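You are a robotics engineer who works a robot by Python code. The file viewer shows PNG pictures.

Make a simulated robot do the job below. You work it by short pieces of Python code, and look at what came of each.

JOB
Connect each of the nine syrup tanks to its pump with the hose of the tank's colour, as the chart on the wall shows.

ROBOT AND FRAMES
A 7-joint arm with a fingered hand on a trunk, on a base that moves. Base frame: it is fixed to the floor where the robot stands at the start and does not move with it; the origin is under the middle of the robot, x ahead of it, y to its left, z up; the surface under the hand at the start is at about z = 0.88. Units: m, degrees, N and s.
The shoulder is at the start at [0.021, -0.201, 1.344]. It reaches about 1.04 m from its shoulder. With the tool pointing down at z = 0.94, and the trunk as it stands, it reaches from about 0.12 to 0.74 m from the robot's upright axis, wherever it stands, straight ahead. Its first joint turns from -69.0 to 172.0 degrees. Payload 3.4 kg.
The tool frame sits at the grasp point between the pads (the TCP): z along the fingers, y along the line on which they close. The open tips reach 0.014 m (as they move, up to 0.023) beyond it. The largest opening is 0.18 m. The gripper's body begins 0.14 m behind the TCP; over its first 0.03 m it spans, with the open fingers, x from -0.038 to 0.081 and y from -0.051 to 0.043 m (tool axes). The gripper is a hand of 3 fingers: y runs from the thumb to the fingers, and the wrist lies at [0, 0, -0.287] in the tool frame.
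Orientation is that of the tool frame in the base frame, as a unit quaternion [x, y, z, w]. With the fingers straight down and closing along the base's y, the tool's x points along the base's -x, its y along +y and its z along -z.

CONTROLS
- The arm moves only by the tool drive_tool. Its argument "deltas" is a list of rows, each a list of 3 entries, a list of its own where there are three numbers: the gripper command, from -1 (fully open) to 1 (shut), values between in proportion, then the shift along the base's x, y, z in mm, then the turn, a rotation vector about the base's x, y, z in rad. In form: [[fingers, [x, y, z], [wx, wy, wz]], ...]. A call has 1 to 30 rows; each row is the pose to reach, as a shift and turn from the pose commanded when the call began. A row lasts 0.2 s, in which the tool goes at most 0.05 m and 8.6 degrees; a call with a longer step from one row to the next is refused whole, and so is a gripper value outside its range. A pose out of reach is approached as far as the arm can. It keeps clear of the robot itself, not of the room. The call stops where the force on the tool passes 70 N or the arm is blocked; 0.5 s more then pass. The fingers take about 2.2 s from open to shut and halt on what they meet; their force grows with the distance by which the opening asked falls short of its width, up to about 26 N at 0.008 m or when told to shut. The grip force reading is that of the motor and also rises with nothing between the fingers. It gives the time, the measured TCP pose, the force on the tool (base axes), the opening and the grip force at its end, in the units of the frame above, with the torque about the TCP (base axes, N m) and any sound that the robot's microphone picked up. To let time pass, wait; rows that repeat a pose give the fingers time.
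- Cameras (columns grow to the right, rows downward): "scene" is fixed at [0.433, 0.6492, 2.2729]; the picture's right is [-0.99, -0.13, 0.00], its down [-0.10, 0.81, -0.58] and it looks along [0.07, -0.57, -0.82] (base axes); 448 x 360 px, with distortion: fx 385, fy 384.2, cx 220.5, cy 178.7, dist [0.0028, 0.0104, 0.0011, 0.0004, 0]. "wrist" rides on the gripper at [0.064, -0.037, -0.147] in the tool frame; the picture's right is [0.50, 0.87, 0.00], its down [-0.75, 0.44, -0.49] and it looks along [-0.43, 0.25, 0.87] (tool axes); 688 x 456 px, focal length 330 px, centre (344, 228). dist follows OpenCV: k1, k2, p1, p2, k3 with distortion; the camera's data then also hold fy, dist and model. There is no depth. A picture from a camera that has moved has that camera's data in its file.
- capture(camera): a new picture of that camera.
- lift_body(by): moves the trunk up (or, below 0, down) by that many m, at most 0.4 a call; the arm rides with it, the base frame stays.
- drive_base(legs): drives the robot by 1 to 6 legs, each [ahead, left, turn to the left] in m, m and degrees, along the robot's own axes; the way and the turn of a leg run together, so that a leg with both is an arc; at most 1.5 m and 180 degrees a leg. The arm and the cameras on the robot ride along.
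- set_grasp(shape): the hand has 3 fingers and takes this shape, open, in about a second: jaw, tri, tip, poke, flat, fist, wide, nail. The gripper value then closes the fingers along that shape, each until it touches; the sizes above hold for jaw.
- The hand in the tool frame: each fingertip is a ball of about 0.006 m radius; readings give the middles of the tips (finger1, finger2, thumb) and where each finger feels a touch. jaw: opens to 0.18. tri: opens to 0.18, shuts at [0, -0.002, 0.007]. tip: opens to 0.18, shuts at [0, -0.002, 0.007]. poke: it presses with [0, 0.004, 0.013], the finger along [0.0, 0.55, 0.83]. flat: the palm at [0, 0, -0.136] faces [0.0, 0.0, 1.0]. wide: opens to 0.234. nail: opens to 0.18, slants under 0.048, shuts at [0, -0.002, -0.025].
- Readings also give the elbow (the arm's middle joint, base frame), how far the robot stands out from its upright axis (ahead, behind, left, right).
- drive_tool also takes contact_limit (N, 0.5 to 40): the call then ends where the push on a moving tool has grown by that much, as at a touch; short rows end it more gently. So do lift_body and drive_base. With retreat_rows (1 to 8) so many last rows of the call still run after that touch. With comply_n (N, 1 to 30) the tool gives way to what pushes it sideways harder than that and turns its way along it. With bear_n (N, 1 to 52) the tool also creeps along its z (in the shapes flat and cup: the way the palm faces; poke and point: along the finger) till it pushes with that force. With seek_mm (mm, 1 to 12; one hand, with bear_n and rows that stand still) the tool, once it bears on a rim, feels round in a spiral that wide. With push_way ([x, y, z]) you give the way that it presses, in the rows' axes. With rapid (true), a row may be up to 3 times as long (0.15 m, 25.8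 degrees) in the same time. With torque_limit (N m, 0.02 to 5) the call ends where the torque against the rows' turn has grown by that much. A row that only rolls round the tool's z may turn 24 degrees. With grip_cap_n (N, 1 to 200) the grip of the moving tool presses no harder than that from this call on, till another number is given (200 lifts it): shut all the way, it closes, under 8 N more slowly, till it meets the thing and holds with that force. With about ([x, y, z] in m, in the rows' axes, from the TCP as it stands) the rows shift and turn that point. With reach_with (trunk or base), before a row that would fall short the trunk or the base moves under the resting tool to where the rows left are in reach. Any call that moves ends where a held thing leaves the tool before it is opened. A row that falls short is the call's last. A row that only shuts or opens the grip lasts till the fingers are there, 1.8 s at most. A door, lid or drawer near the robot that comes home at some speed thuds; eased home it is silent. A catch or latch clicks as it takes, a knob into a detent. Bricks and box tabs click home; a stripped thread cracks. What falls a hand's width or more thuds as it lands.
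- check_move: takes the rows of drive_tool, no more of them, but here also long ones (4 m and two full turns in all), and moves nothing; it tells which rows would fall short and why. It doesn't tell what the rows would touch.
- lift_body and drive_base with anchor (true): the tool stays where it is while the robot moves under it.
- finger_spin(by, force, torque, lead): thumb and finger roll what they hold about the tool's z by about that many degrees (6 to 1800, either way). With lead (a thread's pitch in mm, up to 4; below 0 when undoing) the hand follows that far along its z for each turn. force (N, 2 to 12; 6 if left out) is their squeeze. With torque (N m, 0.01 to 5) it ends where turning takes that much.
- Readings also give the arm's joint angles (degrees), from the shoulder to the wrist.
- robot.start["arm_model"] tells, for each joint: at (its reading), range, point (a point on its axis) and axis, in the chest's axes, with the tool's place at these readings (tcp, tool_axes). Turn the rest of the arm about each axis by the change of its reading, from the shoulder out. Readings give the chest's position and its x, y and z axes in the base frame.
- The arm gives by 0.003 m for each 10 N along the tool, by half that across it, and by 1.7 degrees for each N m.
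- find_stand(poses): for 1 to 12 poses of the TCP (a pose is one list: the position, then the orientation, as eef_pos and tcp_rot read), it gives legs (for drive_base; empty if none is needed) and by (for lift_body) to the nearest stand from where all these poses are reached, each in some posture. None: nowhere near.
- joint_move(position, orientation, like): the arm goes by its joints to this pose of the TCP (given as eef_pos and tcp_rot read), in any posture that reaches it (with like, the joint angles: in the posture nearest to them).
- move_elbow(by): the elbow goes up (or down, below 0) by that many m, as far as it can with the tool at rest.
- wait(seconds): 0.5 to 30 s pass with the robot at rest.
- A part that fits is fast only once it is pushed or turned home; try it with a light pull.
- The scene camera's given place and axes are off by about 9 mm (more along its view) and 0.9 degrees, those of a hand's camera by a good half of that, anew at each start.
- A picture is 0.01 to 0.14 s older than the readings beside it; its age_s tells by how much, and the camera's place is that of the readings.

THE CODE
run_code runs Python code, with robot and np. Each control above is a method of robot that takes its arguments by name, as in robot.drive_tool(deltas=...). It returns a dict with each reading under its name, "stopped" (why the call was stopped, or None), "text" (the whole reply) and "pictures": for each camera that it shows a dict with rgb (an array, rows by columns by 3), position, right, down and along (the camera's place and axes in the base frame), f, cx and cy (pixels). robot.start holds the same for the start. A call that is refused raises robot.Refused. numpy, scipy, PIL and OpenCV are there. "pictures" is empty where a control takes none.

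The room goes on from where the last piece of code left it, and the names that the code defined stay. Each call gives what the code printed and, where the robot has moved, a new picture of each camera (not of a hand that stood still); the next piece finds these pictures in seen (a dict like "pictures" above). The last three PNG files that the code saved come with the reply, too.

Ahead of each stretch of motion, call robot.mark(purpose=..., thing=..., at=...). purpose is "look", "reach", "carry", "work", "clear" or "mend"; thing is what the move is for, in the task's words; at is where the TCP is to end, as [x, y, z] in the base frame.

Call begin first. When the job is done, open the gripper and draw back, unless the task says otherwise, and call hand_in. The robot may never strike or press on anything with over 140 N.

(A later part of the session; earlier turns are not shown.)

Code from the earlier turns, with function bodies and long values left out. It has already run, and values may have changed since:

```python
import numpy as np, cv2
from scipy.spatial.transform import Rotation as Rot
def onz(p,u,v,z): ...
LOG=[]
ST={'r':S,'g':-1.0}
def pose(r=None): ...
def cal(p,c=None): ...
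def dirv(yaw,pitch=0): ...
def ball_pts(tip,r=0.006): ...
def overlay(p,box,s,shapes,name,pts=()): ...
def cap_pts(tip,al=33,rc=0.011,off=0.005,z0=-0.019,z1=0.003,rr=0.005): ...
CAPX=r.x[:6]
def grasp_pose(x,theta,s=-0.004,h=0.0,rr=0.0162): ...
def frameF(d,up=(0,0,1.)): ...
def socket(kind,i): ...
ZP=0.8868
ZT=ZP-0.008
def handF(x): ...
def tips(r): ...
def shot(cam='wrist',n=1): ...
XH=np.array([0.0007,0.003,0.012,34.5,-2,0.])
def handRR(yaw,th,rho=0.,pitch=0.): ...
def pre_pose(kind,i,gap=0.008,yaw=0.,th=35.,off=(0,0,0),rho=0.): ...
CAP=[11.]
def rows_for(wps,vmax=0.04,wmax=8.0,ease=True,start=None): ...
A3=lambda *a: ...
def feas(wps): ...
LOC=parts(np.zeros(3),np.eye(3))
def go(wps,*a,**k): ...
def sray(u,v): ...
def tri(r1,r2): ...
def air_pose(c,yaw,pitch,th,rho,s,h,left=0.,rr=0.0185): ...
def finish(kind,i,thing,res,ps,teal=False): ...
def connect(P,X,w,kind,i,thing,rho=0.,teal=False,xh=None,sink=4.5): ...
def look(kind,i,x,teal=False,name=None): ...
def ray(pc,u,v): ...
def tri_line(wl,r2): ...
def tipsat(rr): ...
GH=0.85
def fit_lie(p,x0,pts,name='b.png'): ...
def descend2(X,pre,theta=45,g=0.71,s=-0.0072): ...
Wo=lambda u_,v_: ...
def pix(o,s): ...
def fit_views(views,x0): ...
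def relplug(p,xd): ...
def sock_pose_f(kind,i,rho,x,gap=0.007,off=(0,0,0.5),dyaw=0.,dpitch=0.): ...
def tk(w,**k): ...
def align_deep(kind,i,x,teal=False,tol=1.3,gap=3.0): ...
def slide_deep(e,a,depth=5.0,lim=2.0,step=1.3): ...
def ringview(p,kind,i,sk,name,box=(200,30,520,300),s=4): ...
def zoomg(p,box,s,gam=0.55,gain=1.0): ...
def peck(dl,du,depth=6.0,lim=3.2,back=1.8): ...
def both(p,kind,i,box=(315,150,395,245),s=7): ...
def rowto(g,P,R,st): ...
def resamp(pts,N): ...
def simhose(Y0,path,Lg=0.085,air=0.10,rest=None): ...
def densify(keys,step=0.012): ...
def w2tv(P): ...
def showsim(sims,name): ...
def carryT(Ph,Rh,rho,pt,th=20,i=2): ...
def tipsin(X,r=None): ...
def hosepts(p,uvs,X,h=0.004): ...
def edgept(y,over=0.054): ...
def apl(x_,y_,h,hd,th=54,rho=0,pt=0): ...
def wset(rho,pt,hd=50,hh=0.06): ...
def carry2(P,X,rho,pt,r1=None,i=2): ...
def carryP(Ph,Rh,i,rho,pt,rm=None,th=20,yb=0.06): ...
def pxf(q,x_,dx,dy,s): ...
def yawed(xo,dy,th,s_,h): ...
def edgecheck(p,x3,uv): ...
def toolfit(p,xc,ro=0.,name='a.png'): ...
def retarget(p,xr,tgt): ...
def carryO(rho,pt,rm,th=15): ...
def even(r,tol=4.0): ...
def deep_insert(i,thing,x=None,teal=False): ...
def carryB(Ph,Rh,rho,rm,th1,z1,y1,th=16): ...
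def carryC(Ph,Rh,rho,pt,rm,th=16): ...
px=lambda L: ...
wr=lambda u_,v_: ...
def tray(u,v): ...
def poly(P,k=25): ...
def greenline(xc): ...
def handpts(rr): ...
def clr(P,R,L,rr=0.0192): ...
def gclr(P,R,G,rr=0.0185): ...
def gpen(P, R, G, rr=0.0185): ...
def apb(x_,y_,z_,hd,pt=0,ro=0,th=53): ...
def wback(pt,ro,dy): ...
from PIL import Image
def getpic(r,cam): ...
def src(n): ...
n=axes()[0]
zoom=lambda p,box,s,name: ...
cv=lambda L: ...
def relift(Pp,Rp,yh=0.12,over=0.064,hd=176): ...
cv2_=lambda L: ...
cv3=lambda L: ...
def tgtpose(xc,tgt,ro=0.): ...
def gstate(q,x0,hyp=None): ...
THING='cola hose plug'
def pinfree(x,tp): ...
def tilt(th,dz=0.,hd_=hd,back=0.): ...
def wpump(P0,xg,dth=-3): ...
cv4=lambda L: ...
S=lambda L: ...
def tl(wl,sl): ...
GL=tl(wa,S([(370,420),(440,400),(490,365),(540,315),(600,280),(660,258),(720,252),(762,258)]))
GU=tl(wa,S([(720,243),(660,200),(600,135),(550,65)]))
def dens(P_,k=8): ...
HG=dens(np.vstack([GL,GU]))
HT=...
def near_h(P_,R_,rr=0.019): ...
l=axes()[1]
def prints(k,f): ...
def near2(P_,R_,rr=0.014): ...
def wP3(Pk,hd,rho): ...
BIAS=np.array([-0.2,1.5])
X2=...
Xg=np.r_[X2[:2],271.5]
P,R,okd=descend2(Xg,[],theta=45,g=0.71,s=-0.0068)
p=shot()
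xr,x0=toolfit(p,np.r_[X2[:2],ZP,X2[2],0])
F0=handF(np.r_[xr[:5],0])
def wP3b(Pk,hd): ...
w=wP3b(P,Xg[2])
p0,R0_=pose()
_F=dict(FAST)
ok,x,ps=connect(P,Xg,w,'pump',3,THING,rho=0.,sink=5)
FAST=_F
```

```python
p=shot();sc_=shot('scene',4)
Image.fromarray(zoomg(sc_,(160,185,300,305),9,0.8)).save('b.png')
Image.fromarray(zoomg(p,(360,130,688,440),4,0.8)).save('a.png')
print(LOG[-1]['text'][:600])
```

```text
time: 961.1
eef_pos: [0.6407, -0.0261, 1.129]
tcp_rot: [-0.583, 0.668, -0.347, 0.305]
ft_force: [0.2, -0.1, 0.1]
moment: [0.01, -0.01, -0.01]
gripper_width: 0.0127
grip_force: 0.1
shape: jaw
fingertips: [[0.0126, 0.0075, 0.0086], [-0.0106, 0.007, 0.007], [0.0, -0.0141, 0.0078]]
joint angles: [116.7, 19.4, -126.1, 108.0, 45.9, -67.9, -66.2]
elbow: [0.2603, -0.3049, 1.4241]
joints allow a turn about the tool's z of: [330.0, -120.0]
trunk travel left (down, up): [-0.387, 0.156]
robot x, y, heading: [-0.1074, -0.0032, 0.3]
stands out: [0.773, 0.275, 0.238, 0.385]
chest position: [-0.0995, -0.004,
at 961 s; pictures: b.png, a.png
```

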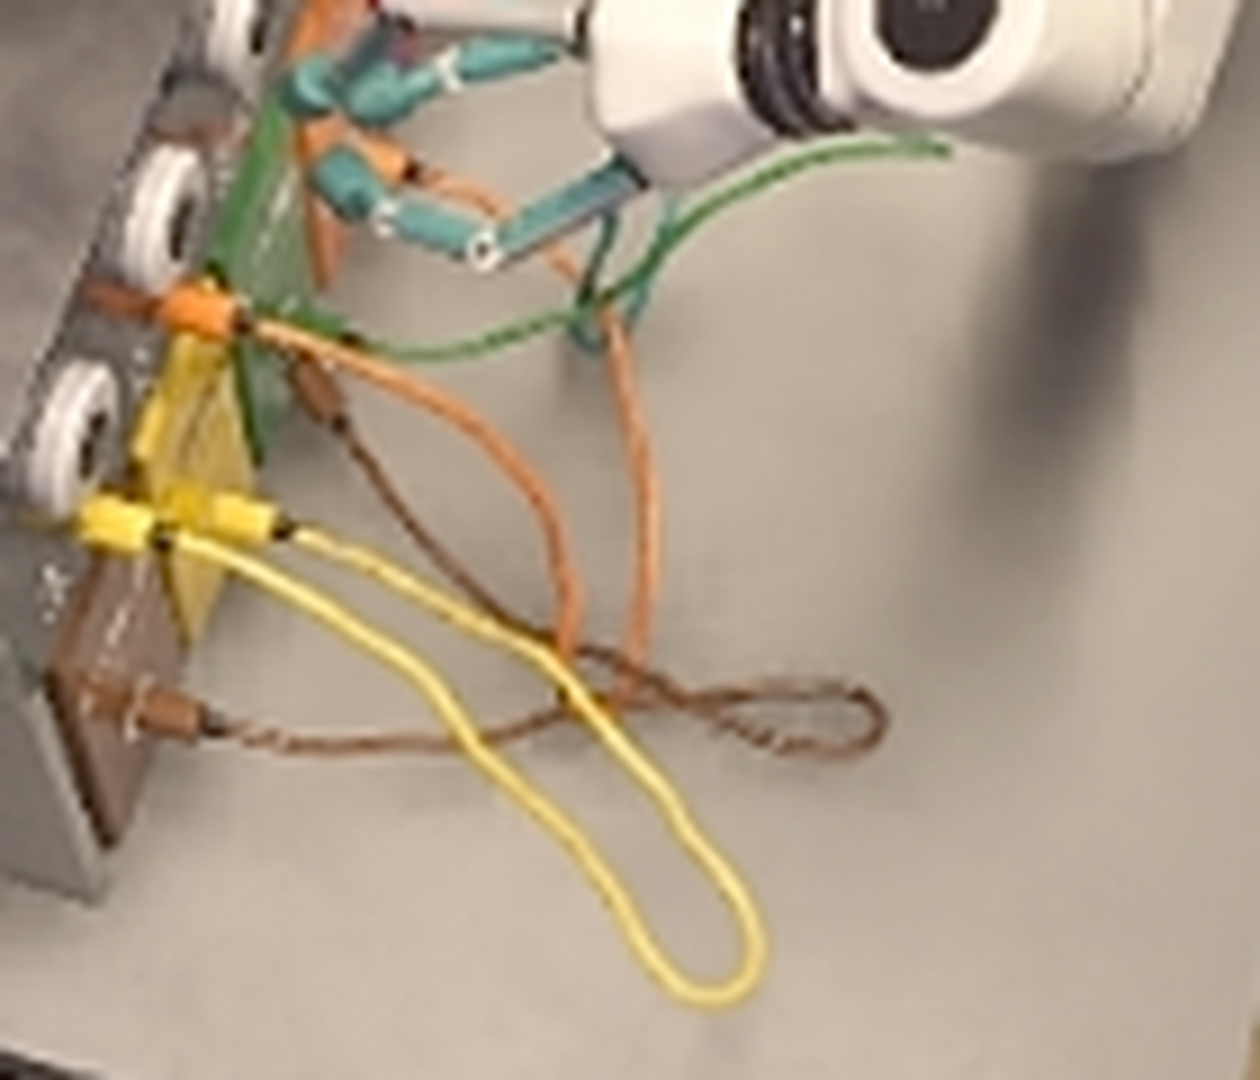

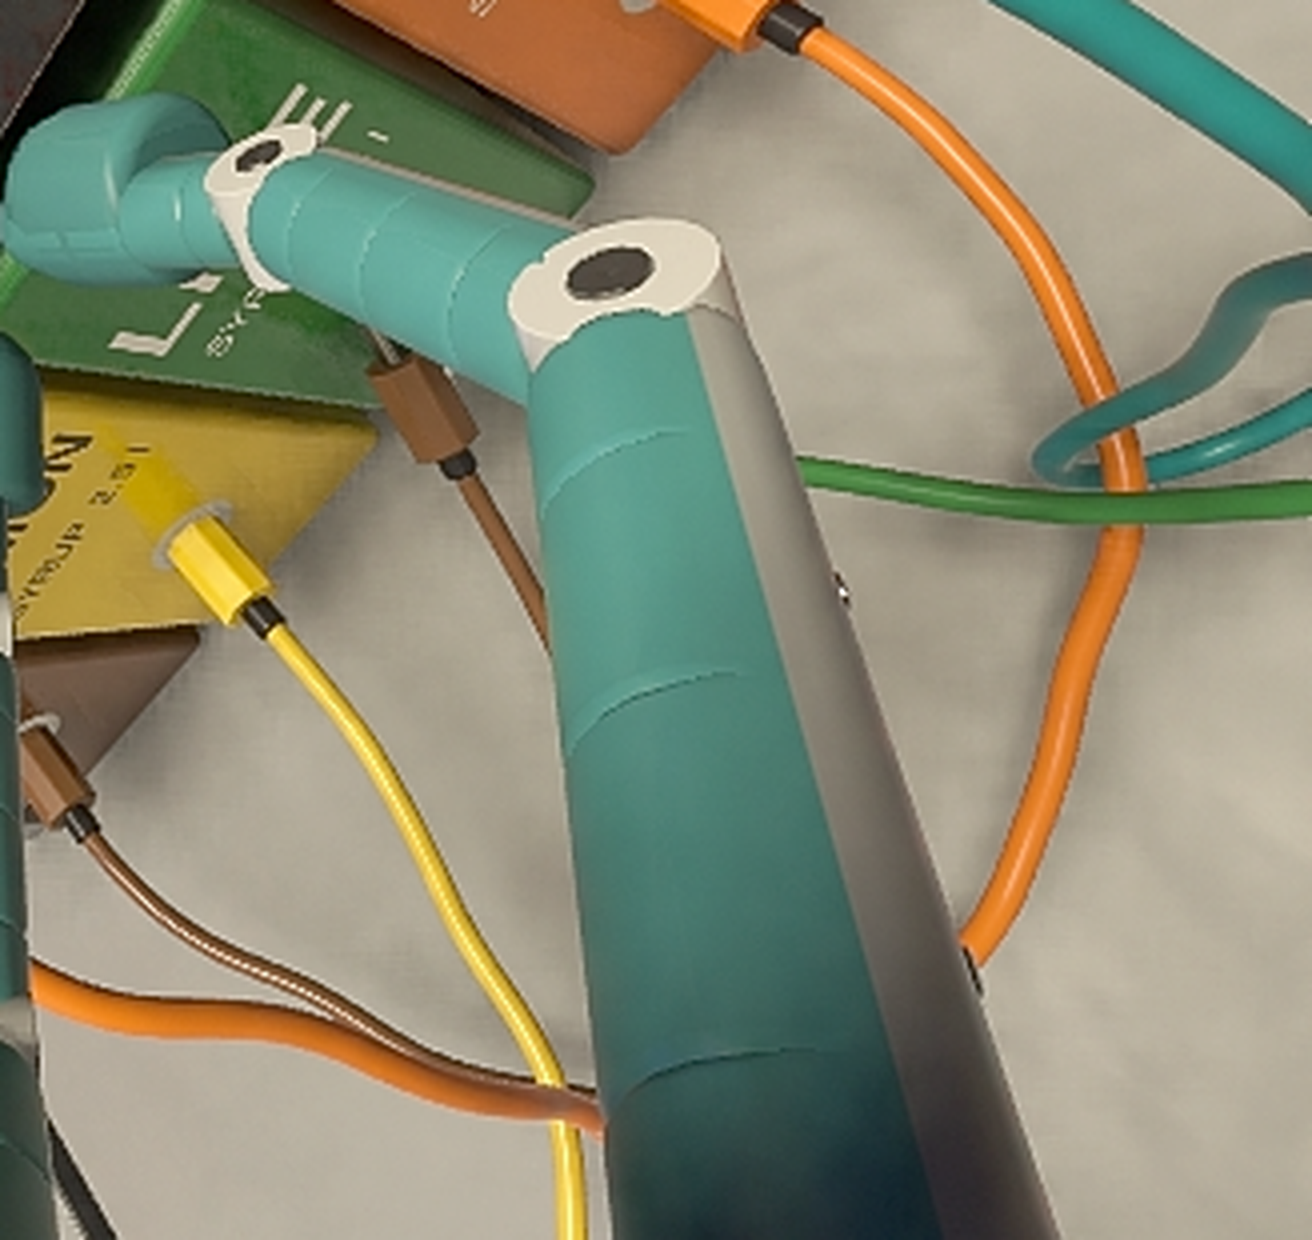

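```python
Image.fromarray(zoomg(p,(430,195,510,285),12,0.7)).save('a.png')
cv5=lambda L:[((x+.5)/4-.5+360,(y+.5)/4-.5+130) for x,y in L]
pts={'body':cv5([(368,372),(417,462),(478,432),(432,358),(392,418),(455,395)]),'col':cv5([(447,478),(477,465)])}
c0=onz(cal(p),*cv5([(423,408)])[0],ZP);X=fit_lie(p,np.r_[c0[:2],310],pts,'c.png')
xl=fit_views([(p,pts)],np.r_[X[:2],ZP,X[2],0,0])
for i in (1,2,3,4): print(i,socket('tank',i).round(4),((socket('tank',i)-np.r_[X[:2],ZP])@np.stack([n,l,[0,0,1]],1)*1000).round(1))
print('tank foot', [round(float((onz(cal(p),*uv,ZT)-np.r_[X[:2],ZP])@n*1000),1) for uv in cv5([(378,432),(595,185),(275,570),(620,153)])])
print('strand',[onz(cal(p),*uv,ZT+0.004).round(3) for uv in cv5([(468,480),(510,560),(545,630)])])
```

```text
[  0.685    0.002  336.6399] [2.5 0.4 0.5 0.3 0.2 0.4 0.2 0.3]
[  0.6724  -0.0052   0.9189 333.8126   8.3802  13.5643] [ 0.1  0.1  0.  -0.1 -0.3 -0.  -0.  -0.1  0.5]
1 [0.7083 0.1473 0.9385] [  3.9 147.1  51.7]
2 [0.6964 0.058  0.9385] [ 3.9 57.  51.7]
3 [ 0.6845 -0.0312  0.9385] [  3.9 -33.   51.7]
4 [ 0.6726 -0.1205  0.9385] [   3.9 -123.1   51.7]
tank foot [8.7, 8.1, 4.5, 8.7]
strand [array([0.664, 0.012, 0.883]), array([0.642, 0.023, 0.883]), array([0.624, 0.033, 0.883])]
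at 961 s; pictures: a.png, c.png
```

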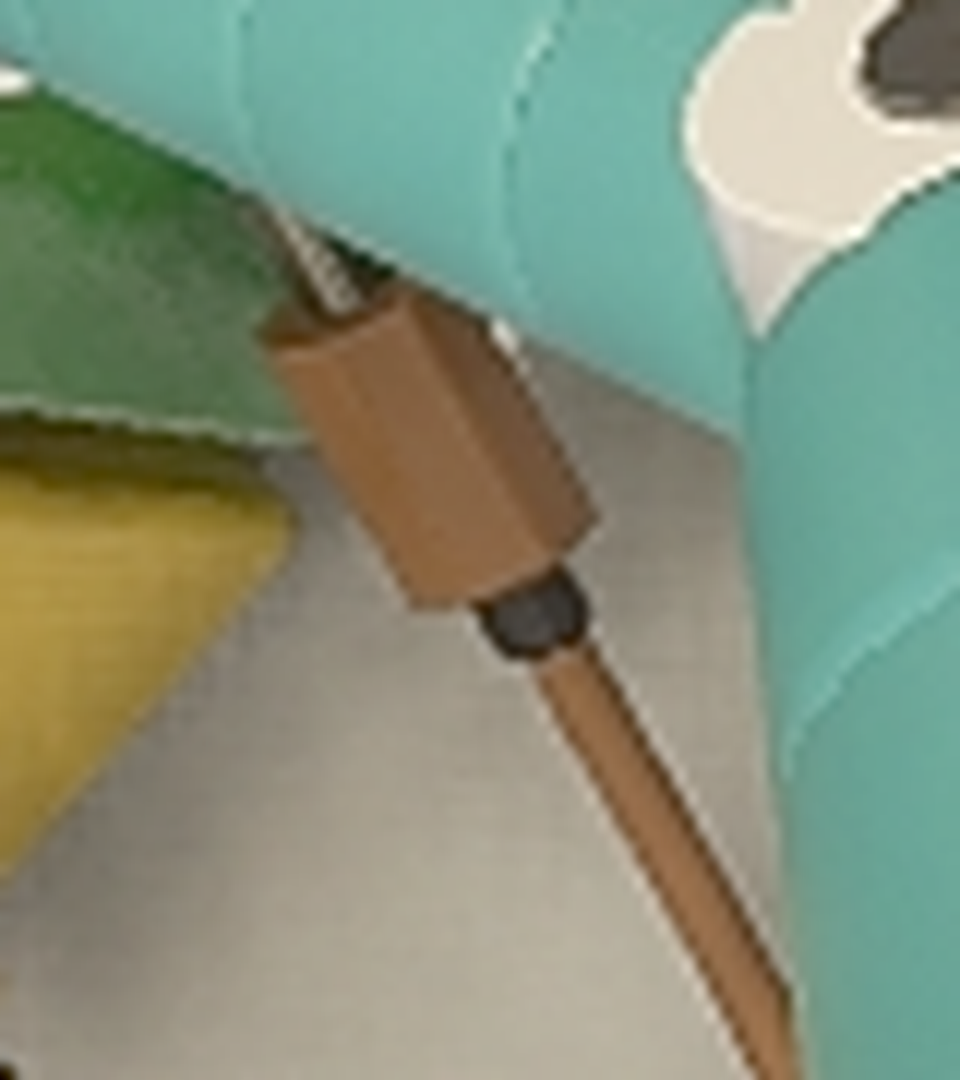

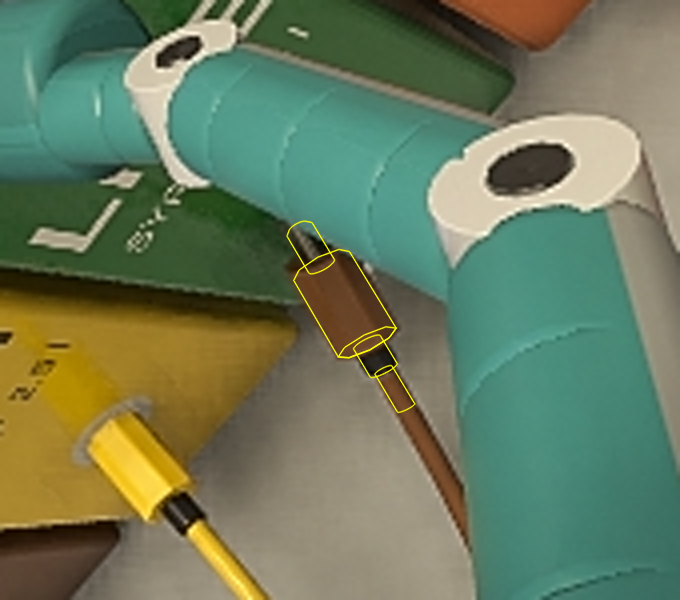

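```python
cv6=lambda L:[((x+.5)/12-.5+430,(y+.5)/12-.5+195) for x,y in L]
pts={'body':cv6([(256,338),(412,606),(465,605),(560,560),(600,520),(335,475),(540,420),(285,297)]),'col':cv6([(505,655),(540,660),(588,625),(585,595),(482,620)]),'pin':cv6([(250,212),(275,262)])}
pS=sc_
o_,d_=ray(cal(p),*cv6([(425,440)])[0]);c3,er=tri((o_,d_),sray((316+.5)/9-.5+160,(388+.5)/9-.5+185));print('tri centre',c3.round(4),er)
o_,d_=ray(cal(p),*cv6([(540,625)])[0]);c4,er=tri((o_,d_),sray((341+.5)/9-.5+160,(428+.5)/9-.5+185));print('tri collar',c4.round(4),er)
wl=[ray(cal(p),*uv) for uv in cv5([(468,480),(510,560),(545,630)])]
for uv in ((365,460),(400,505)): print(tri_line(wl,sray((uv[0]+.5)/9-.5+160,(uv[1]+.5)/9-.5+185)))
for pt in (10,25,40):
    xl=fit_views([(p,pts)],np.r_[c3,325,pt,10]);F=frameF(dirv(xl[3],xl[4]))@Rot.from_euler('x',xl[5],degrees=True).as_matrix()
    print('  tip rel T3',((xl[:3]+F[:,0]*0.027-socket('tank',3))@np.stack([n,l,[0,0,1]],1)*1000).round(1))
overlay(p,np.array((430,195,510,285)),12,[xl[:3]+LOC[k]@F.T for k in ('body','pin','col')],'a.png')
Image.fromarray(zoomg(sc_,(180,205,225,250),20,0.7)).save('b.png')
```

```text
tri centre [ 0.6654 -0.0077  0.9337] 0.005725886579494901
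tri collar [0.654  0.0023 0.9199] 0.005025652912884329
(array([0.6469, 0.0094, 0.9102]), np.float64(0.00028039173065730696))
(array([0.6296, 0.0231, 0.8988]), np.float64(0.00034410716801796376))
[  0.6669  -0.0085   0.9324 341.4084 -13.8526  19.6736] [ 0.2  0.1  0.  -0.2  0.5  0.1 -0.1 -0.  -0.3  0.1 -0.1 -0.1 -0.2  0.
 -0.1  0.3]
  tip rel T3 [  5.3  15.2 -12.6]
[  0.6662  -0.0091   0.9341 319.7787  36.9329  22.6832] [ 0.3  0.1  0.  -0.   0.2  0.1 -0.2 -0.1 -0.2  0.1 -0.2  0.1 -0.  -0.3
 -0.   0.4]
  tip rel T3 [-2.9  7.9 11.8]
[  0.6662  -0.0091   0.9341 319.7903  36.9189  22.6446] [ 0.3  0.1  0.  -0.   0.2  0.1 -0.2 -0.1 -0.2  0.1 -0.2  0.1  0.  -0.3
 -0.   0.4]
  tip rel T3 [-2.9  7.9 11.8]
at 961 s; pictures: a.png, b.png
```

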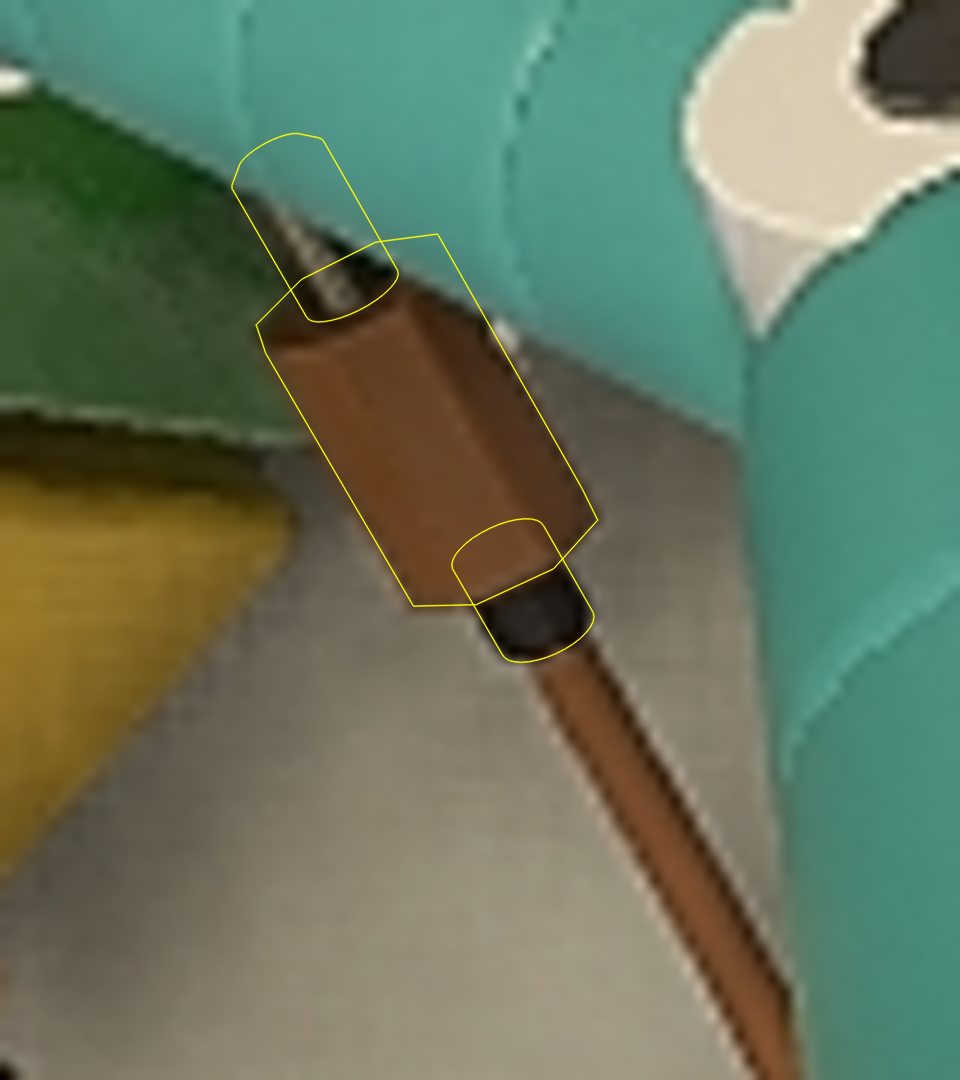

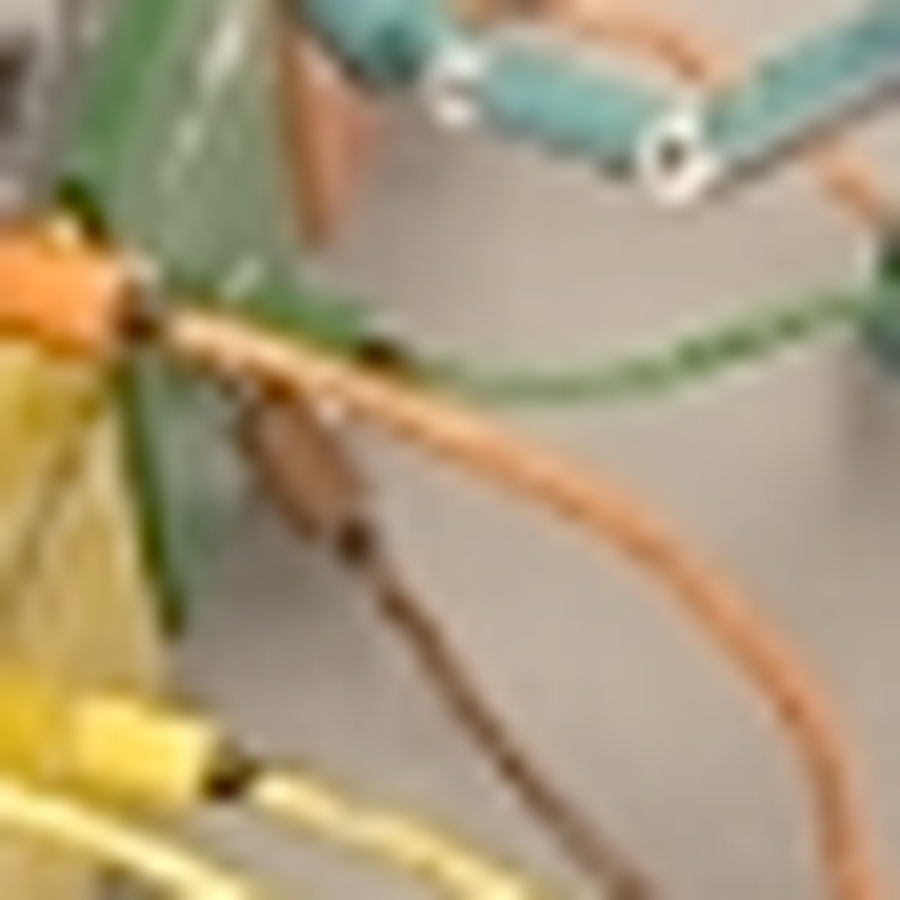

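```python
xp=xl.copy();U3=np.array([0,0,1.]);T3=socket('tank',3);T2=socket('tank',2)
pS=sc_;S9=lambda L:[sray((x+.5)/9-.5+160,(y+.5)/9-.5+185) for x,y in L]
print('green');G2=tl([ray(cal(p),*uv) for uv in cv5([(560,420),(800,470),(950,495),(1100,508),(1310,497)])],S9([(430,355),(500,340),(570,315),(630,280)]))
print('orange upper');O2=tl([ray(cal(p),*uv) for uv in [(290,300),(320,337),(368,376),(400,385),(440,386),(480,402),(510,408),(560,400)]],S9([(300,340),(400,385),(480,435),(540,510),(565,590)]))
print('orange lower');O3=tl([ray(cal(p),*uv) for uv in cv5([(820,45),(950,150),(1050,270),(1110,410),(1125,530),(1075,680),(1040,820),(980,950)])],S9([(500,215),(570,270),(615,340),(645,470),(645,600)]))
print('yellow lower');Y2=tl([ray(cal(p),*uv) for uv in cv5([(280,635),(370,770),(450,930),(530,1040),(560,1120),(572,1240)])],S9([(350,555),(430,595),(520,640),(580,700)]))
print('brown');B2=tl([ray(cal(p),*uv) for uv in cv5([(468,480),(510,560),(545,630),(600,740)])],S9([(365,460),(400,505),(440,555)]))
```

```text
green
   [ 0.624 -0.028  0.942] 0.7
   [ 0.594 -0.041  0.939] 0.8
   [ 0.566 -0.053  0.945] 0.0
   [ 0.542 -0.069  0.952] 0.1
orange upper
   [0.649 0.06  1.115] 0.3
   [0.611 0.065 1.098] 0.4
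   [0.581 0.065 1.062] 0.1
   [0.559 0.07  1.013] 0.6
   [0.547 0.083 0.968] 0.0
orange lower
   [ 0.607 -0.108  0.928] 0.4
   [ 0.572 -0.088  0.921] 0.3
   [ 0.549 -0.064  0.907] 0.3
   [ 0.527 -0.009  0.894] 0.2
   [0.524 0.012 0.805] 0.0
yellow lower
   [0.641 0.066 0.94 ] 0.2
   [0.604 0.08  0.939] 0.2
   [0.565 0.093 0.936] 0.0
   [0.536 0.115 0.935] 0.2
brown
   [0.647 0.009 0.91 ] 0.3
   [0.63  0.023 0.899] 0.3
   [0.61  0.038 0.887] 0.0
at 961 s; pictures: none, as the robot has not moved
```

```python
GH_=dens(np.vstack([T3-n*0.036,G2,GL[3:],GU]),12);YH_=dens(np.vstack([T2-n*0.036,Y2,[0.49,0.16,0.93]]),12);OU=dens(np.vstack([O2,[0.54,0.095,0.915]]),12);OL_=dens(np.vstack([O3[:4],[0.52,0.04,0.89],[0.53,0.09,0.885]]),12)
def allpts(rr):
    out=[]
    for t in tipsat(rr):
        e=np.r_[t[:2],0]/rr;k1=t+e*0.027+[0,0,-0.036];k2=t+e*0.046+[0,0,-0.075];b=e*0.028+[0,0,-0.14]
        out.append(np.vstack([cap_pts(t,*CAPX),ball_pts(t)[:120]]+[ball_pts(t+(k1-t)*f,0.0075)[:50] for f in (0.5,0.75,1)]+[ball_pts(k1+(k2-k1)*f,0.009)[:50] for f in (0.3,0.6,1)]+[ball_pts(k2+(b-k2)*f,0.011)[:50] for f in (0.0,0.3,0.6)]))
    return out
def dcyl(Q,c,d,s0,s1,r_):
    s=(Q-c)@d;rad=np.linalg.norm(Q-c-np.outer(s,d),axis=1)-r_;ax=np.maximum(s0-s,s-s1)
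    return np.where((rad<0)&(ax<0),np.maximum(rad,ax),np.hypot(np.maximum(rad,0),np.maximum(ax,0))).min()
def dplug(Q,c,d): return min(dcyl(Q,c,d,-0.013,0.013,0.0085),dcyl(Q,c,d,-0.022,0.027,0.004))
def clear3(P_,R_,rr,xp=xp):
    out={};dB=dirv(xp[3],xp[4]);BH=dens(np.vstack([xp[:3]-dB*0.022,B2]),10)
    for nm,A in zip(('f1','f2','th'),allpts(rr)):
        Q=P_+A@R_.T
        out[nm]=dict(face=-((Q-T3)@n).max(),gplug=dplug(Q,T3-n*0.0135,n),ghose=np.linalg.norm(Q[:,None]-GH_[None,:40],axis=2).min()-0.003,yel=min(dplug(Q,T2-n*0.0135,n),np.linalg.norm(Q[:,None]-YH_[None],axis=2).min()-0.003),brown=min(dplug(Q,xp[:3],dB),np.linalg.norm(Q[:,None]-BH[None],axis=2).min()-0.003),ctr=Q[:,2].min()-ZT)
    return ' | '.join(nm+' '+' '.join('%s %.0f'%(k,v*1000) for k,v in o.items() if v<0.012) for nm,o in out.items())
def bodyclear(P_,R_):
    H=handpts(0.019)[54:];Q=P_+H[:,:3]@R_.T
    return {nm:round(float((np.linalg.norm(Q[:,None]-G[None],axis=2)-H[:,3:4]-0.003).min())*1000) for nm,G in (('green',GH_),('orU',OU),('orL',OL_),('yel',YH_),('teal',HT))}
def gpose(xp,th,rho,s,h,dyaw=0.,left=0.):
    return air_pose(xp[:3],xp[3]+dyaw,xp[4],th,rho,s,h,left=left,rr=0.0152)
for th in (44,48):
    for rho in (-30,-15,0,15,30):
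        P_,R_=gpose(xp,th,rho,-6,-6);z_=R_[:,2]
        print(th,rho,'hd %.0f pitch %.0f wrist z %.0f'%(np.degrees(np.arctan2(z_[1],z_[0]))%360,np.degrees(np.arcsin(z_[2])),((P_-z_*0.287)[2]-ZT)*1000),clear3(P_,R_,0.0195),bodyclear(P_,R_))
```

```text
44 -30 hd 340 pitch -3 wrist z 69 f1 gplug 7 brown 4 ctr -5 | f2 face 5 yel -2 brown 4 | th face 12 gplug 1 ghose 10 brown -1 {'green': 43, 'orU': 10, 'orL': 10, 'yel': 26, 'teal': 51}
44 -15 hd 330 pitch -6 wrist z 85 f1 gplug 4 ghose 9 brown 4 ctr 8 | f2 face 2 yel -0 brown 4 | th face 10 gplug 5 brown -1 {'green': 67, 'orU': -16, 'orL': 20, 'yel': 0, 'teal': 78}
44 0 hd 320 pitch -7 wrist z 91 f1 gplug 3 ghose 4 brown 4 | f2 face -0 yel 5 brown 4 | th face 8 gplug 8 brown -1 {'green': 95, 'orU': -27, 'orL': 26, 'yel': -23, 'teal': 106}
44 15 hd 309 pitch -6 wrist z 85 f1 gplug 0 ghose -1 brown 4 | f2 face -2 brown 4 ctr 8 | th face 5 gplug 11 brown -1 {'green': 120, 'orU': -7, 'orL': 34, 'yel': -20, 'teal': 132}
44 30 hd 299 pitch -3 wrist z 69 f1 gplug -1 ghose -2 yel 4 brown 4 | f2 face -1 brown 4 ctr -5 | th face 1 brown -1 {'green': 129, 'orU': 6, 'orL': 47, 'yel': 3, 'teal': 152}
48 -30 hd 342 pitch -6 wrist z 88 f1 gplug 7 brown 4 ctr 0 | f2 face 6 yel -2 brown 4 | th face 10 gplug 1 ghose 11 brown -2 {'green': 37, 'orU': 13, 'orL': 20, 'yel': 32, 'teal': 53}
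48 -15 hd 331 pitch -10 wrist z 105 f1 gplug 4 ghose 9 brown 4 | f2 face 2 yel -2 brown 4 | th face 8 gplug 4 brown -2 {'green': 65, 'orU': -15, 'orL': 31, 'yel': 7, 'teal': 81}
48 0 hd 320 pitch -11 wrist z 111 f1 gplug 3 ghose 4 brown 4 | f2 face -0 yel 2 brown 4 | th face 6 gplug 7 brown -2 {'green': 95, 'orU': -27, 'orL': 37, 'yel': -12, 'teal': 109}
48 15 hd 309 pitch -10 wrist z 105 f1 gplug 0 ghose -1 brown 4 | f2 face -1 brown 4 | th face 3 gplug 9 brown -2 {'green': 121, 'orU': -4, 'orL': 45, 'yel': -11, 'teal': 136}
48 30 hd 298 pitch -6 wrist z 88 f1 gplug -1 ghose -2 yel 2 brown 4 | f2 face -1 brown 4 ctr -0 | th face -0 gplug 11 brown -2 {'green': 130, 'orU': 7, 'orL': 57, 'yel': 9, 'teal': 156}
at 961 s; pictures: none, as the robot has not moved
```

```python
Pg,Rg=gpose(xp,47,-20,-6,-3.5);Ppre=Pg-Rg[:,2]*0.05+[0,0,0.012]
w_down=[(A3(0.585,-0.005,1.10),handRR(346,28,-5),0.66),(A3(0.595,0.005,1.0),handRR(340,16,-14),0.66),(Ppre,Rg,0.66),(Pg,Rg,0.66)]
Qd=tk(w_down);print(feas(w_down))
def wturn(Pg,Rg,pt=24,cx=0.33,cy=0.12,zc=1.0,end=176,yE=0.08):
    w=[(Pg-Rg[:,2]*0.035+[0,0,0.02],handRR(337,12,-16),GH),(A3(0.56,0.0,1.0),handRR(352,pt,0),GH),(A3(0.46,0.03,zc+0.02),handRR(20,pt+6,0),GH),(A3(cx+0.05,cy-0.02,zc),handRR(55,pt+2,0),GH),(A3(cx,cy+0.03,zc),handRR(88,pt,0),GH)]
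    Pe,Re=air_pose(np.r_[edgept(yE,0.06),0.874],end,-14,42,0,-6,-2.5,rr=0.0162)
    return w+[(A3(cx-0.08,cy+0.02,zc-0.02),handRR(125,pt+12,0),GH),(Pe+[0.02,0.02,0.04],handRR(160,50,0),GH),(Pe,Re,GH)]
def chk(wps):
    p0,R0_=pose();rows=[[0.7,((P_-p0)*1000).tolist(),Rot.from_matrix(R_@R0_.T).as_rotvec().tolist()] for P_,R_,g_ in wps]
    return robot.check_move(deltas=rows)['text'].split('\n')[0]
for pt in (15,24,35,50):
    w=wturn(Pg,Rg,pt);Q=tk(w,start=(Pg,Rg),q=Qd[-1],vmax=0.045,wmax=8.4);print('   q5',Q[::3,4].round(),'q6',Q[::3,5].round(),'q7',Q[::3,6].round());print('  ',chk(w_down+w)[:400])
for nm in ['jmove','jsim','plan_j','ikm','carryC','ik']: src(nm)
```

```text
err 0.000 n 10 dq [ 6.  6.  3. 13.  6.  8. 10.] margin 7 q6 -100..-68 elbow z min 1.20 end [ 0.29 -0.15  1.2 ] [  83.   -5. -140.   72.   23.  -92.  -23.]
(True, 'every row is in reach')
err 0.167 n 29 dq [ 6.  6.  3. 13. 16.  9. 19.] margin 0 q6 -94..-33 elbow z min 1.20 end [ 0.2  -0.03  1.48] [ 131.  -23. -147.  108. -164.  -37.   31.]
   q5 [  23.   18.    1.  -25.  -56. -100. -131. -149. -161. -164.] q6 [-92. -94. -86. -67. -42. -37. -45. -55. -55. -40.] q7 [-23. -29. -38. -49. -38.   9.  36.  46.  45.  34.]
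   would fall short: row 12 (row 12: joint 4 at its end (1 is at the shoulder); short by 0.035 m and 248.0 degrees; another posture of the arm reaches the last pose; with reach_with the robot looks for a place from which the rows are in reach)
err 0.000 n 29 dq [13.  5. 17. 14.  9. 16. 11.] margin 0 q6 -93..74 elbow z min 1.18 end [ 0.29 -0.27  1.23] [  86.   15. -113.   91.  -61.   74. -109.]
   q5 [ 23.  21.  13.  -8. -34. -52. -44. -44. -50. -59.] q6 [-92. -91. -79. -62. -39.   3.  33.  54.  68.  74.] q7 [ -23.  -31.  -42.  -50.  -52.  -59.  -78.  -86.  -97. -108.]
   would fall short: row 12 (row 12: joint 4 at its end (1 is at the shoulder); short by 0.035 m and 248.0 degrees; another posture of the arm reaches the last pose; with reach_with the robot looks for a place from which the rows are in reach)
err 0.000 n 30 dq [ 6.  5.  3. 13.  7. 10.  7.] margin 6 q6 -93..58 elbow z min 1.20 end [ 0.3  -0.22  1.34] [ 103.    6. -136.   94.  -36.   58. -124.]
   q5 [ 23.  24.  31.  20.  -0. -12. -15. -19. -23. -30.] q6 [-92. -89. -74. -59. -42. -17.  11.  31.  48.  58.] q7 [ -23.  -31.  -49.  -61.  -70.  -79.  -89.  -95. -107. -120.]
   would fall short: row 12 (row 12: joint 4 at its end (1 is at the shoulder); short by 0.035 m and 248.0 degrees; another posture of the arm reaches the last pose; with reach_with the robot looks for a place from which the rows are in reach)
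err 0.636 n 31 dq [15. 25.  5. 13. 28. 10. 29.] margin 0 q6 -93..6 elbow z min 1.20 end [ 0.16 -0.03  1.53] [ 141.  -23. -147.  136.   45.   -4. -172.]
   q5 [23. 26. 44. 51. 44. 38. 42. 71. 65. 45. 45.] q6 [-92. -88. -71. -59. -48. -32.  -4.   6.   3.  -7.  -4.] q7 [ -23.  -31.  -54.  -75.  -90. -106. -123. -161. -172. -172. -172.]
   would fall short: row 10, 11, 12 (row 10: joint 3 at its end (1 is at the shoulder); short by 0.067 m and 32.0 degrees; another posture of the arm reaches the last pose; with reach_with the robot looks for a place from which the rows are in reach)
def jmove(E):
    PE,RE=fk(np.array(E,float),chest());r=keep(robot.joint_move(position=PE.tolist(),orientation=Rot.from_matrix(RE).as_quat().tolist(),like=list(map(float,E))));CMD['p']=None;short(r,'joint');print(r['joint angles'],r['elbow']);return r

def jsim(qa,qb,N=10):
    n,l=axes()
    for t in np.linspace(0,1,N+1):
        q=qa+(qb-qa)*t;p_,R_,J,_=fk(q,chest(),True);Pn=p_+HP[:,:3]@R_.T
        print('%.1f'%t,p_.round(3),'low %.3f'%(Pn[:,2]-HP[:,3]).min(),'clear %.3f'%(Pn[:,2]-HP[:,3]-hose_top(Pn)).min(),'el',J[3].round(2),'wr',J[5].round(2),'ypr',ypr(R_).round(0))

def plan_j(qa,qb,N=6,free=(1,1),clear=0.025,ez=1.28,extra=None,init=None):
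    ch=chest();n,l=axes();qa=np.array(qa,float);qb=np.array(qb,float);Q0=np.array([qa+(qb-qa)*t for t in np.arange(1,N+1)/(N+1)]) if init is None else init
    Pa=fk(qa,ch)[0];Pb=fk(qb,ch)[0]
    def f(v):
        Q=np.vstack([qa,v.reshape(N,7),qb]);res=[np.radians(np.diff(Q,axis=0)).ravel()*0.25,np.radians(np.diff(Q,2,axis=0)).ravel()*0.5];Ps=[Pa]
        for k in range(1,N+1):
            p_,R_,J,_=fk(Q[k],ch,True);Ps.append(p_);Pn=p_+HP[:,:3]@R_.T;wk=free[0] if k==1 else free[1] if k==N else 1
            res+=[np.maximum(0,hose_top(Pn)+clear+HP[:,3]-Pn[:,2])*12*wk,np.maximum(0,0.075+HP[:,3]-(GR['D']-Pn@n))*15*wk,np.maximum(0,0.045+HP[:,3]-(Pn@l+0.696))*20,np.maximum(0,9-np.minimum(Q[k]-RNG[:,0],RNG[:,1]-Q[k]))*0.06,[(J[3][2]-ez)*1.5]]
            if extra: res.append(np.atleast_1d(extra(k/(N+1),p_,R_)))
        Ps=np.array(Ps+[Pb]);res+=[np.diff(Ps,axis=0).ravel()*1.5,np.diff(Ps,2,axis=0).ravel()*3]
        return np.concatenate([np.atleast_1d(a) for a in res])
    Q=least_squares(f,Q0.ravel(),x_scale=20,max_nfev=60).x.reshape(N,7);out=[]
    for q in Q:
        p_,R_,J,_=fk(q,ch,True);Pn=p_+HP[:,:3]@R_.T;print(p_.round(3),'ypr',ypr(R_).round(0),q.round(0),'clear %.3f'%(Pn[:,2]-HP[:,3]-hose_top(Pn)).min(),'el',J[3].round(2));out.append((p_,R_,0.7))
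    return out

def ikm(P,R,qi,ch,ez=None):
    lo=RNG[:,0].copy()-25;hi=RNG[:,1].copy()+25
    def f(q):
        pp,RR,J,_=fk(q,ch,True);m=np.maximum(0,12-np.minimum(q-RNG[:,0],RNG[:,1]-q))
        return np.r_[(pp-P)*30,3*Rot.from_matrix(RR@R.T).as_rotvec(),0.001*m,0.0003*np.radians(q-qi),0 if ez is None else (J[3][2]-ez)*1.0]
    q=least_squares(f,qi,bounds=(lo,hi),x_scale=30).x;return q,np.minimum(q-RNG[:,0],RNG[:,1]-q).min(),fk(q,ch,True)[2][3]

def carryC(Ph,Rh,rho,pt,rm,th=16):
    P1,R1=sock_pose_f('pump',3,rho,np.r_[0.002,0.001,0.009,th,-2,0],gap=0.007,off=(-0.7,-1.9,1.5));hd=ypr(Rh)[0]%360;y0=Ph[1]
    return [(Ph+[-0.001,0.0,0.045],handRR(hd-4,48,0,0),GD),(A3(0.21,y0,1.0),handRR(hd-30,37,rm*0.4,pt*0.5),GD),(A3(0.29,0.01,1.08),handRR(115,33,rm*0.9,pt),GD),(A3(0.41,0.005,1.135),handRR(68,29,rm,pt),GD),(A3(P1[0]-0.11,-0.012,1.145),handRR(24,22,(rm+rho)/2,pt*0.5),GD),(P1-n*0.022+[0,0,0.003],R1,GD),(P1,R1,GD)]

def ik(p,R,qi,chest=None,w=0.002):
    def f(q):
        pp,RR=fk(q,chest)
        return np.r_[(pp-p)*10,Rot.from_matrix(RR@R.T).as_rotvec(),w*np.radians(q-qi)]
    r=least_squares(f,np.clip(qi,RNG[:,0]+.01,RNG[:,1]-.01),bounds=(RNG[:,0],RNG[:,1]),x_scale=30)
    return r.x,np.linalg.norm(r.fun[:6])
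at 961 s; pictures: scene, wrist
```

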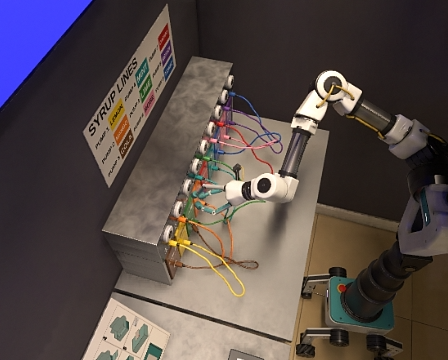

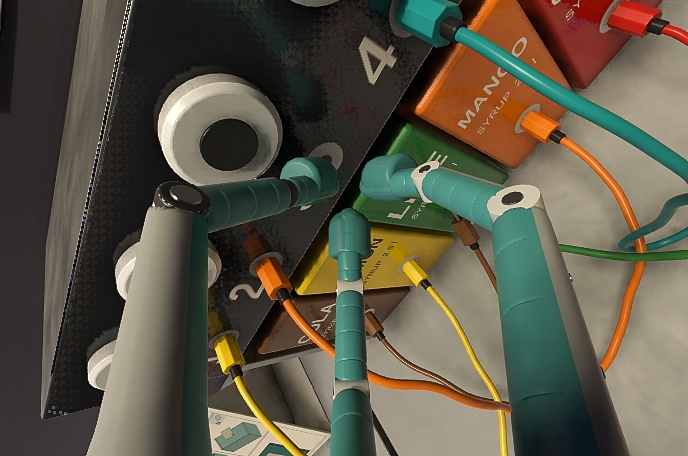

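```python
def chk(wps,N=30,**k):
    rows=rows_for(wps,0.045,8.4)
    if len(rows)>N: rows=[rows[int(round(i))] for i in np.linspace(0,len(rows)-1,N)]
    return robot.check_move(deltas=rows)['text'].split('\n')[0]
for pt in (24,27,30,33,36,40):
    w=wturn(Pg,Rg,pt);print(pt,chk(w_down+w)[:300])
w=wturn(Pg,Rg,31);Q=tk(w,start=(Pg,Rg),q=Qd[-1],vmax=0.045,wmax=8.4)
cE=np.r_[edgept(0.08,0.06),0.868];Pd,Rd=air_pose(cE,176,-16,37,0,-4.7,-7.9,rr=0.0152)
for pt_,rm in ((0,0),(-8,0),(6,0)):
    wc=[(Pd,Rd,0.7)]+carryC(Pd,Rd,0,pt_,rm,th=18);Qc=tk(wc,start=w[-1][:2],q=Q[-1]);print('   q5',Qc[::3,4].round(),'q6',Qc[::3,5].round(),'q7',Qc[::3,6].round())
    try: print(chk(w_down+w+wc)[:300])
    except Exception as ex: print('refused',ex)
```

```text
24 every row is in reach
27 every row is in reach
30 every row is in reach
33 every row is in reach
36 every row is in reach
40 every row is in reach
err 0.000 n 30 dq [ 6.  5.  6. 13.  8. 11.  6.] margin 3 q6 -93..63 elbow z min 1.20 end [ 0.3  -0.24  1.3 ] [  97.   10. -128.   93.  -46.   63. -117.]
err 0.000 n 27 dq [ 4.  7.  6.  7.  7. 11.  6.] margin 0 q6 -75..69 elbow z min 1.28 end [ 0.27 -0.28  1.42] [ 116.   16. -140.  111.   22.  -73.  -46.]
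   q5 [-46. -36. -27. -24. -23. -27. -22.  -5.  16.] q6 [ 63.  68.  63.  57.  41.  17. -15. -46. -71.] q7 [-117. -117. -108.  -99.  -87.  -69.  -58.  -53.  -46.]
every row is in reach
err 0.000 n 27 dq [10.  6. 24.  7. 60. 17. 64.] margin 0 q6 3..83 elbow z min 1.28 end [ 0.28 -0.33  1.33] [ 100.   24. -102.  102. -157.   80.   97.]
   q5 [ -46.  -37.  -29.  -28.  -29.  -33. -105. -141. -154.] q6 [63. 67. 61. 55. 40. 20. 20. 50. 77.] q7 [-117. -116. -104.  -92.  -76.  -55.   34.   77.   95.]
every row is in reach
err 0.000 n 27 dq [ 3.  7.  4.  7.  6. 12.  4.] margin 14 q6 -81..69 elbow z min 1.28 end [ 0.28 -0.32  1.35] [ 105.   23. -126.  110.   17.  -79.  -59.]
   q5 [-46. -36. -26. -20. -18. -19. -16.  -5.  12.] q6 [ 63.  69.  65.  59.  42.  16. -16. -50. -77.] q7 [-117. -117. -111. -104.  -95.  -82.  -74.  -67.  -60.]
every row is in reach
at 961 s; pictures: scene, wrist
```

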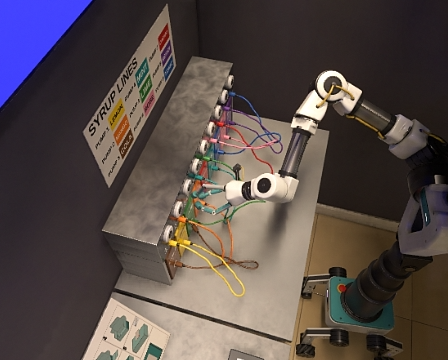

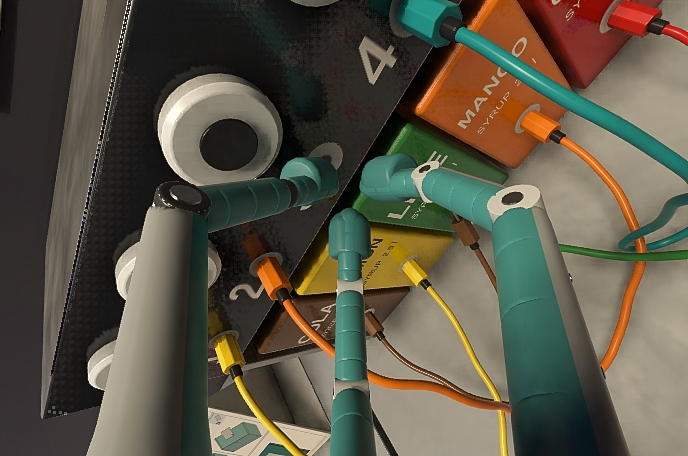

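```python
def along(wps,rr,start=None,vmax=0.02,wmax=6):
    p0,R0_=start or pose()
    for g_,d_,rv in rows_for(wps,vmax,wmax,start=start):
        P_=p0+np.array(d_)/1000;R_=Rot.from_rotvec(rv).as_matrix()@R0_
        if P_[2]<1.03: print(P_.round(3),clear3(P_,R_,rr),{k:v for k,v in bodyclear(P_,R_).items() if v<15})
for th,rho,dyw in ((47,-20,0),(47,-12,7),(47,-5,13)):
    Pg,Rg=gpose(xp,th,rho,-6,-3.5,dyaw=dyw);z_=Rg[:,2];print('---',th,rho,dyw,'hd %.0f pitch %.0f'%(np.degrees(np.arctan2(z_[1],z_[0]))%360,np.degrees(np.arcsin(z_[2]))))
    Ppre=Pg-Rg[:,2]*0.035+[0,0,0.008]
    w_down=[(A3(0.595,-0.005,1.09),handRR(346,28,-5),0.66),(Ppre-Rg[:,2]*0.01+[0,0,0.055],handRR(339,16,-12),0.66),(Ppre,Rg,0.66),(Pg,Rg,0.66)]
    along(w_down,0.021,vmax=0.016)
```

```text
--- 47 -20 0 hd 334 pitch -8
[0.612 0.012 1.027] f1  | f2  | th  {}
[0.617 0.013 1.012] f1  | f2  | th  {}
[0.62  0.013 0.997] f1  | f2  | th  {}
[0.621 0.013 0.981] f1  | f2  | th  {}
[0.623 0.012 0.966] f1 ghose 8 | f2 yel 9 | th  {}
[0.627 0.01  0.95 ] f1 ghose 8 | f2 yel -2 | th  {}
[0.638 0.004 0.941] f1 ghose 9 brown 11 | f2 yel -2 brown 11 | th  {'orU': 11}
[ 0.651 -0.002  0.937] f1 gplug 8 ghose 8 brown 4 ctr 9 | f2 face 12 yel -1 brown 4 | th gplug 8 brown 7 {'orU': 0}
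[ 0.659 -0.006  0.936] f1 gplug 5 ghose 9 brown 5 ctr 8 | f2 face 4 yel -1 brown 5 | th face 11 gplug 6 brown 2 {'orU': -5}
--- 47 -12 7 hd 336 pitch -9
[0.612 0.011 1.028] f1  | f2  | th  {}
[0.617 0.012 1.013] f1  | f2  | th  {}
[0.62  0.012 0.997] f1  | f2  | th  {}
[0.621 0.012 0.982] f1  | f2  | th  {}
[0.623 0.011 0.966] f1 ghose 6 | f2 yel 7 | th  {}
[0.627 0.009 0.951] f1 ghose 5 | f2 yel -2 | th  {}
[0.638 0.004 0.942] f1 gplug 11 ghose 6 brown 12 | f2 yel -2 brown 10 | th  {'orU': 14}
[ 0.651 -0.003  0.937] f1 gplug 5 ghose 6 brown 5 | f2 yel -2 brown 3 | th gplug 10 brown 7 {'orU': 2}
[ 0.659 -0.006  0.936] f1 gplug 2 ghose 7 brown 5 | f2 face 6 yel 0 brown 4 | th face 9 gplug 8 brown 2 {'orU': -3}
--- 47 -5 13 hd 337 pitch -10
[0.612 0.01  1.028] f1  | f2  | th  {}
[0.617 0.012 1.013] f1  | f2  | th  {}
[0.619 0.012 0.997] f1  | f2  | th  {}
[0.621 0.011 0.982] f1  | f2  | th  {}
[0.623 0.01  0.966] f1 ghose 5 | f2 yel 5 | th  {}
[0.627 0.008 0.951] f1 ghose 2 | f2 yel -2 | th  {}
[0.638 0.003 0.942] f1 gplug 10 ghose 3 | f2 yel -1 brown 9 | th  {}
[ 0.651 -0.003  0.938] f1 gplug 2 ghose 3 brown 6 | f2 yel -2 brown 2 | th gplug 12 brown 7 {'orU': 4}
[ 0.659 -0.006  0.936] f1 gplug 1 ghose 5 brown 6 | f2 face 7 yel -1 brown 3 | th face 8 gplug 10 brown 2 {'orU': -1}
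at 961 s; pictures: none, as the robot has not moved
```

```python
Pg,Rg=gpose(xp,47,-18,-6,-3.5,dyaw=5)
Ppre=Pg-Rg[:,2]*0.033+[0,0,0.016]
w_down=[(A3(0.60,-0.008,1.09),handRR(346,27,-5),0.66),(Ppre-Rg[:,2]*0.008+[0,0,0.05],handRR(341,15,-11),0.66),(Ppre,Rg,0.66)]
print(Pg,Ppre,clear3(Ppre,Rg,0.022),chk(w_down+[(Pg,Rg,0.66)]))
robot.mark(purpose='mend',thing=THING,at=Pg.tolist())
r=go(w_down,vmax=0.022,wmax=5,tag='down');tips(r);print(r['joint angles'],r['elbow'])
p=shot();F=frameF(dirv(xp[3],xp[4]))@Rot.from_euler('x',xp[5],degrees=True).as_matrix()
overlay(p,np.array((290,120,450,280)),7,[xp[:3]+LOC[k]@F.T for k in ('body','pin','col')],'a.png')
```

```text
[ 0.6584 -0.0061  0.9362] [0.6281 0.0061 0.957 ] f1 ghose 1 | f2 yel -2 | th  every row is in reach
down t 964.0 pos [0.6269, 0.006, 0.9587] F [0.2, 0.6, 0.5] w 0.0288 grip 0.1 [] 
   tips [[17.9, 11.2, 8.0], [-19.0, 11.6, 6.3], [0.5, -22.1, 8.0]] D 33.5
[80.4, 2.1, -129.5, 82.5, 11.2, -99.0, -32.3] [0.2941, -0.1899, 1.187]
at 964 s; pictures: scene, wrist, a.png
```

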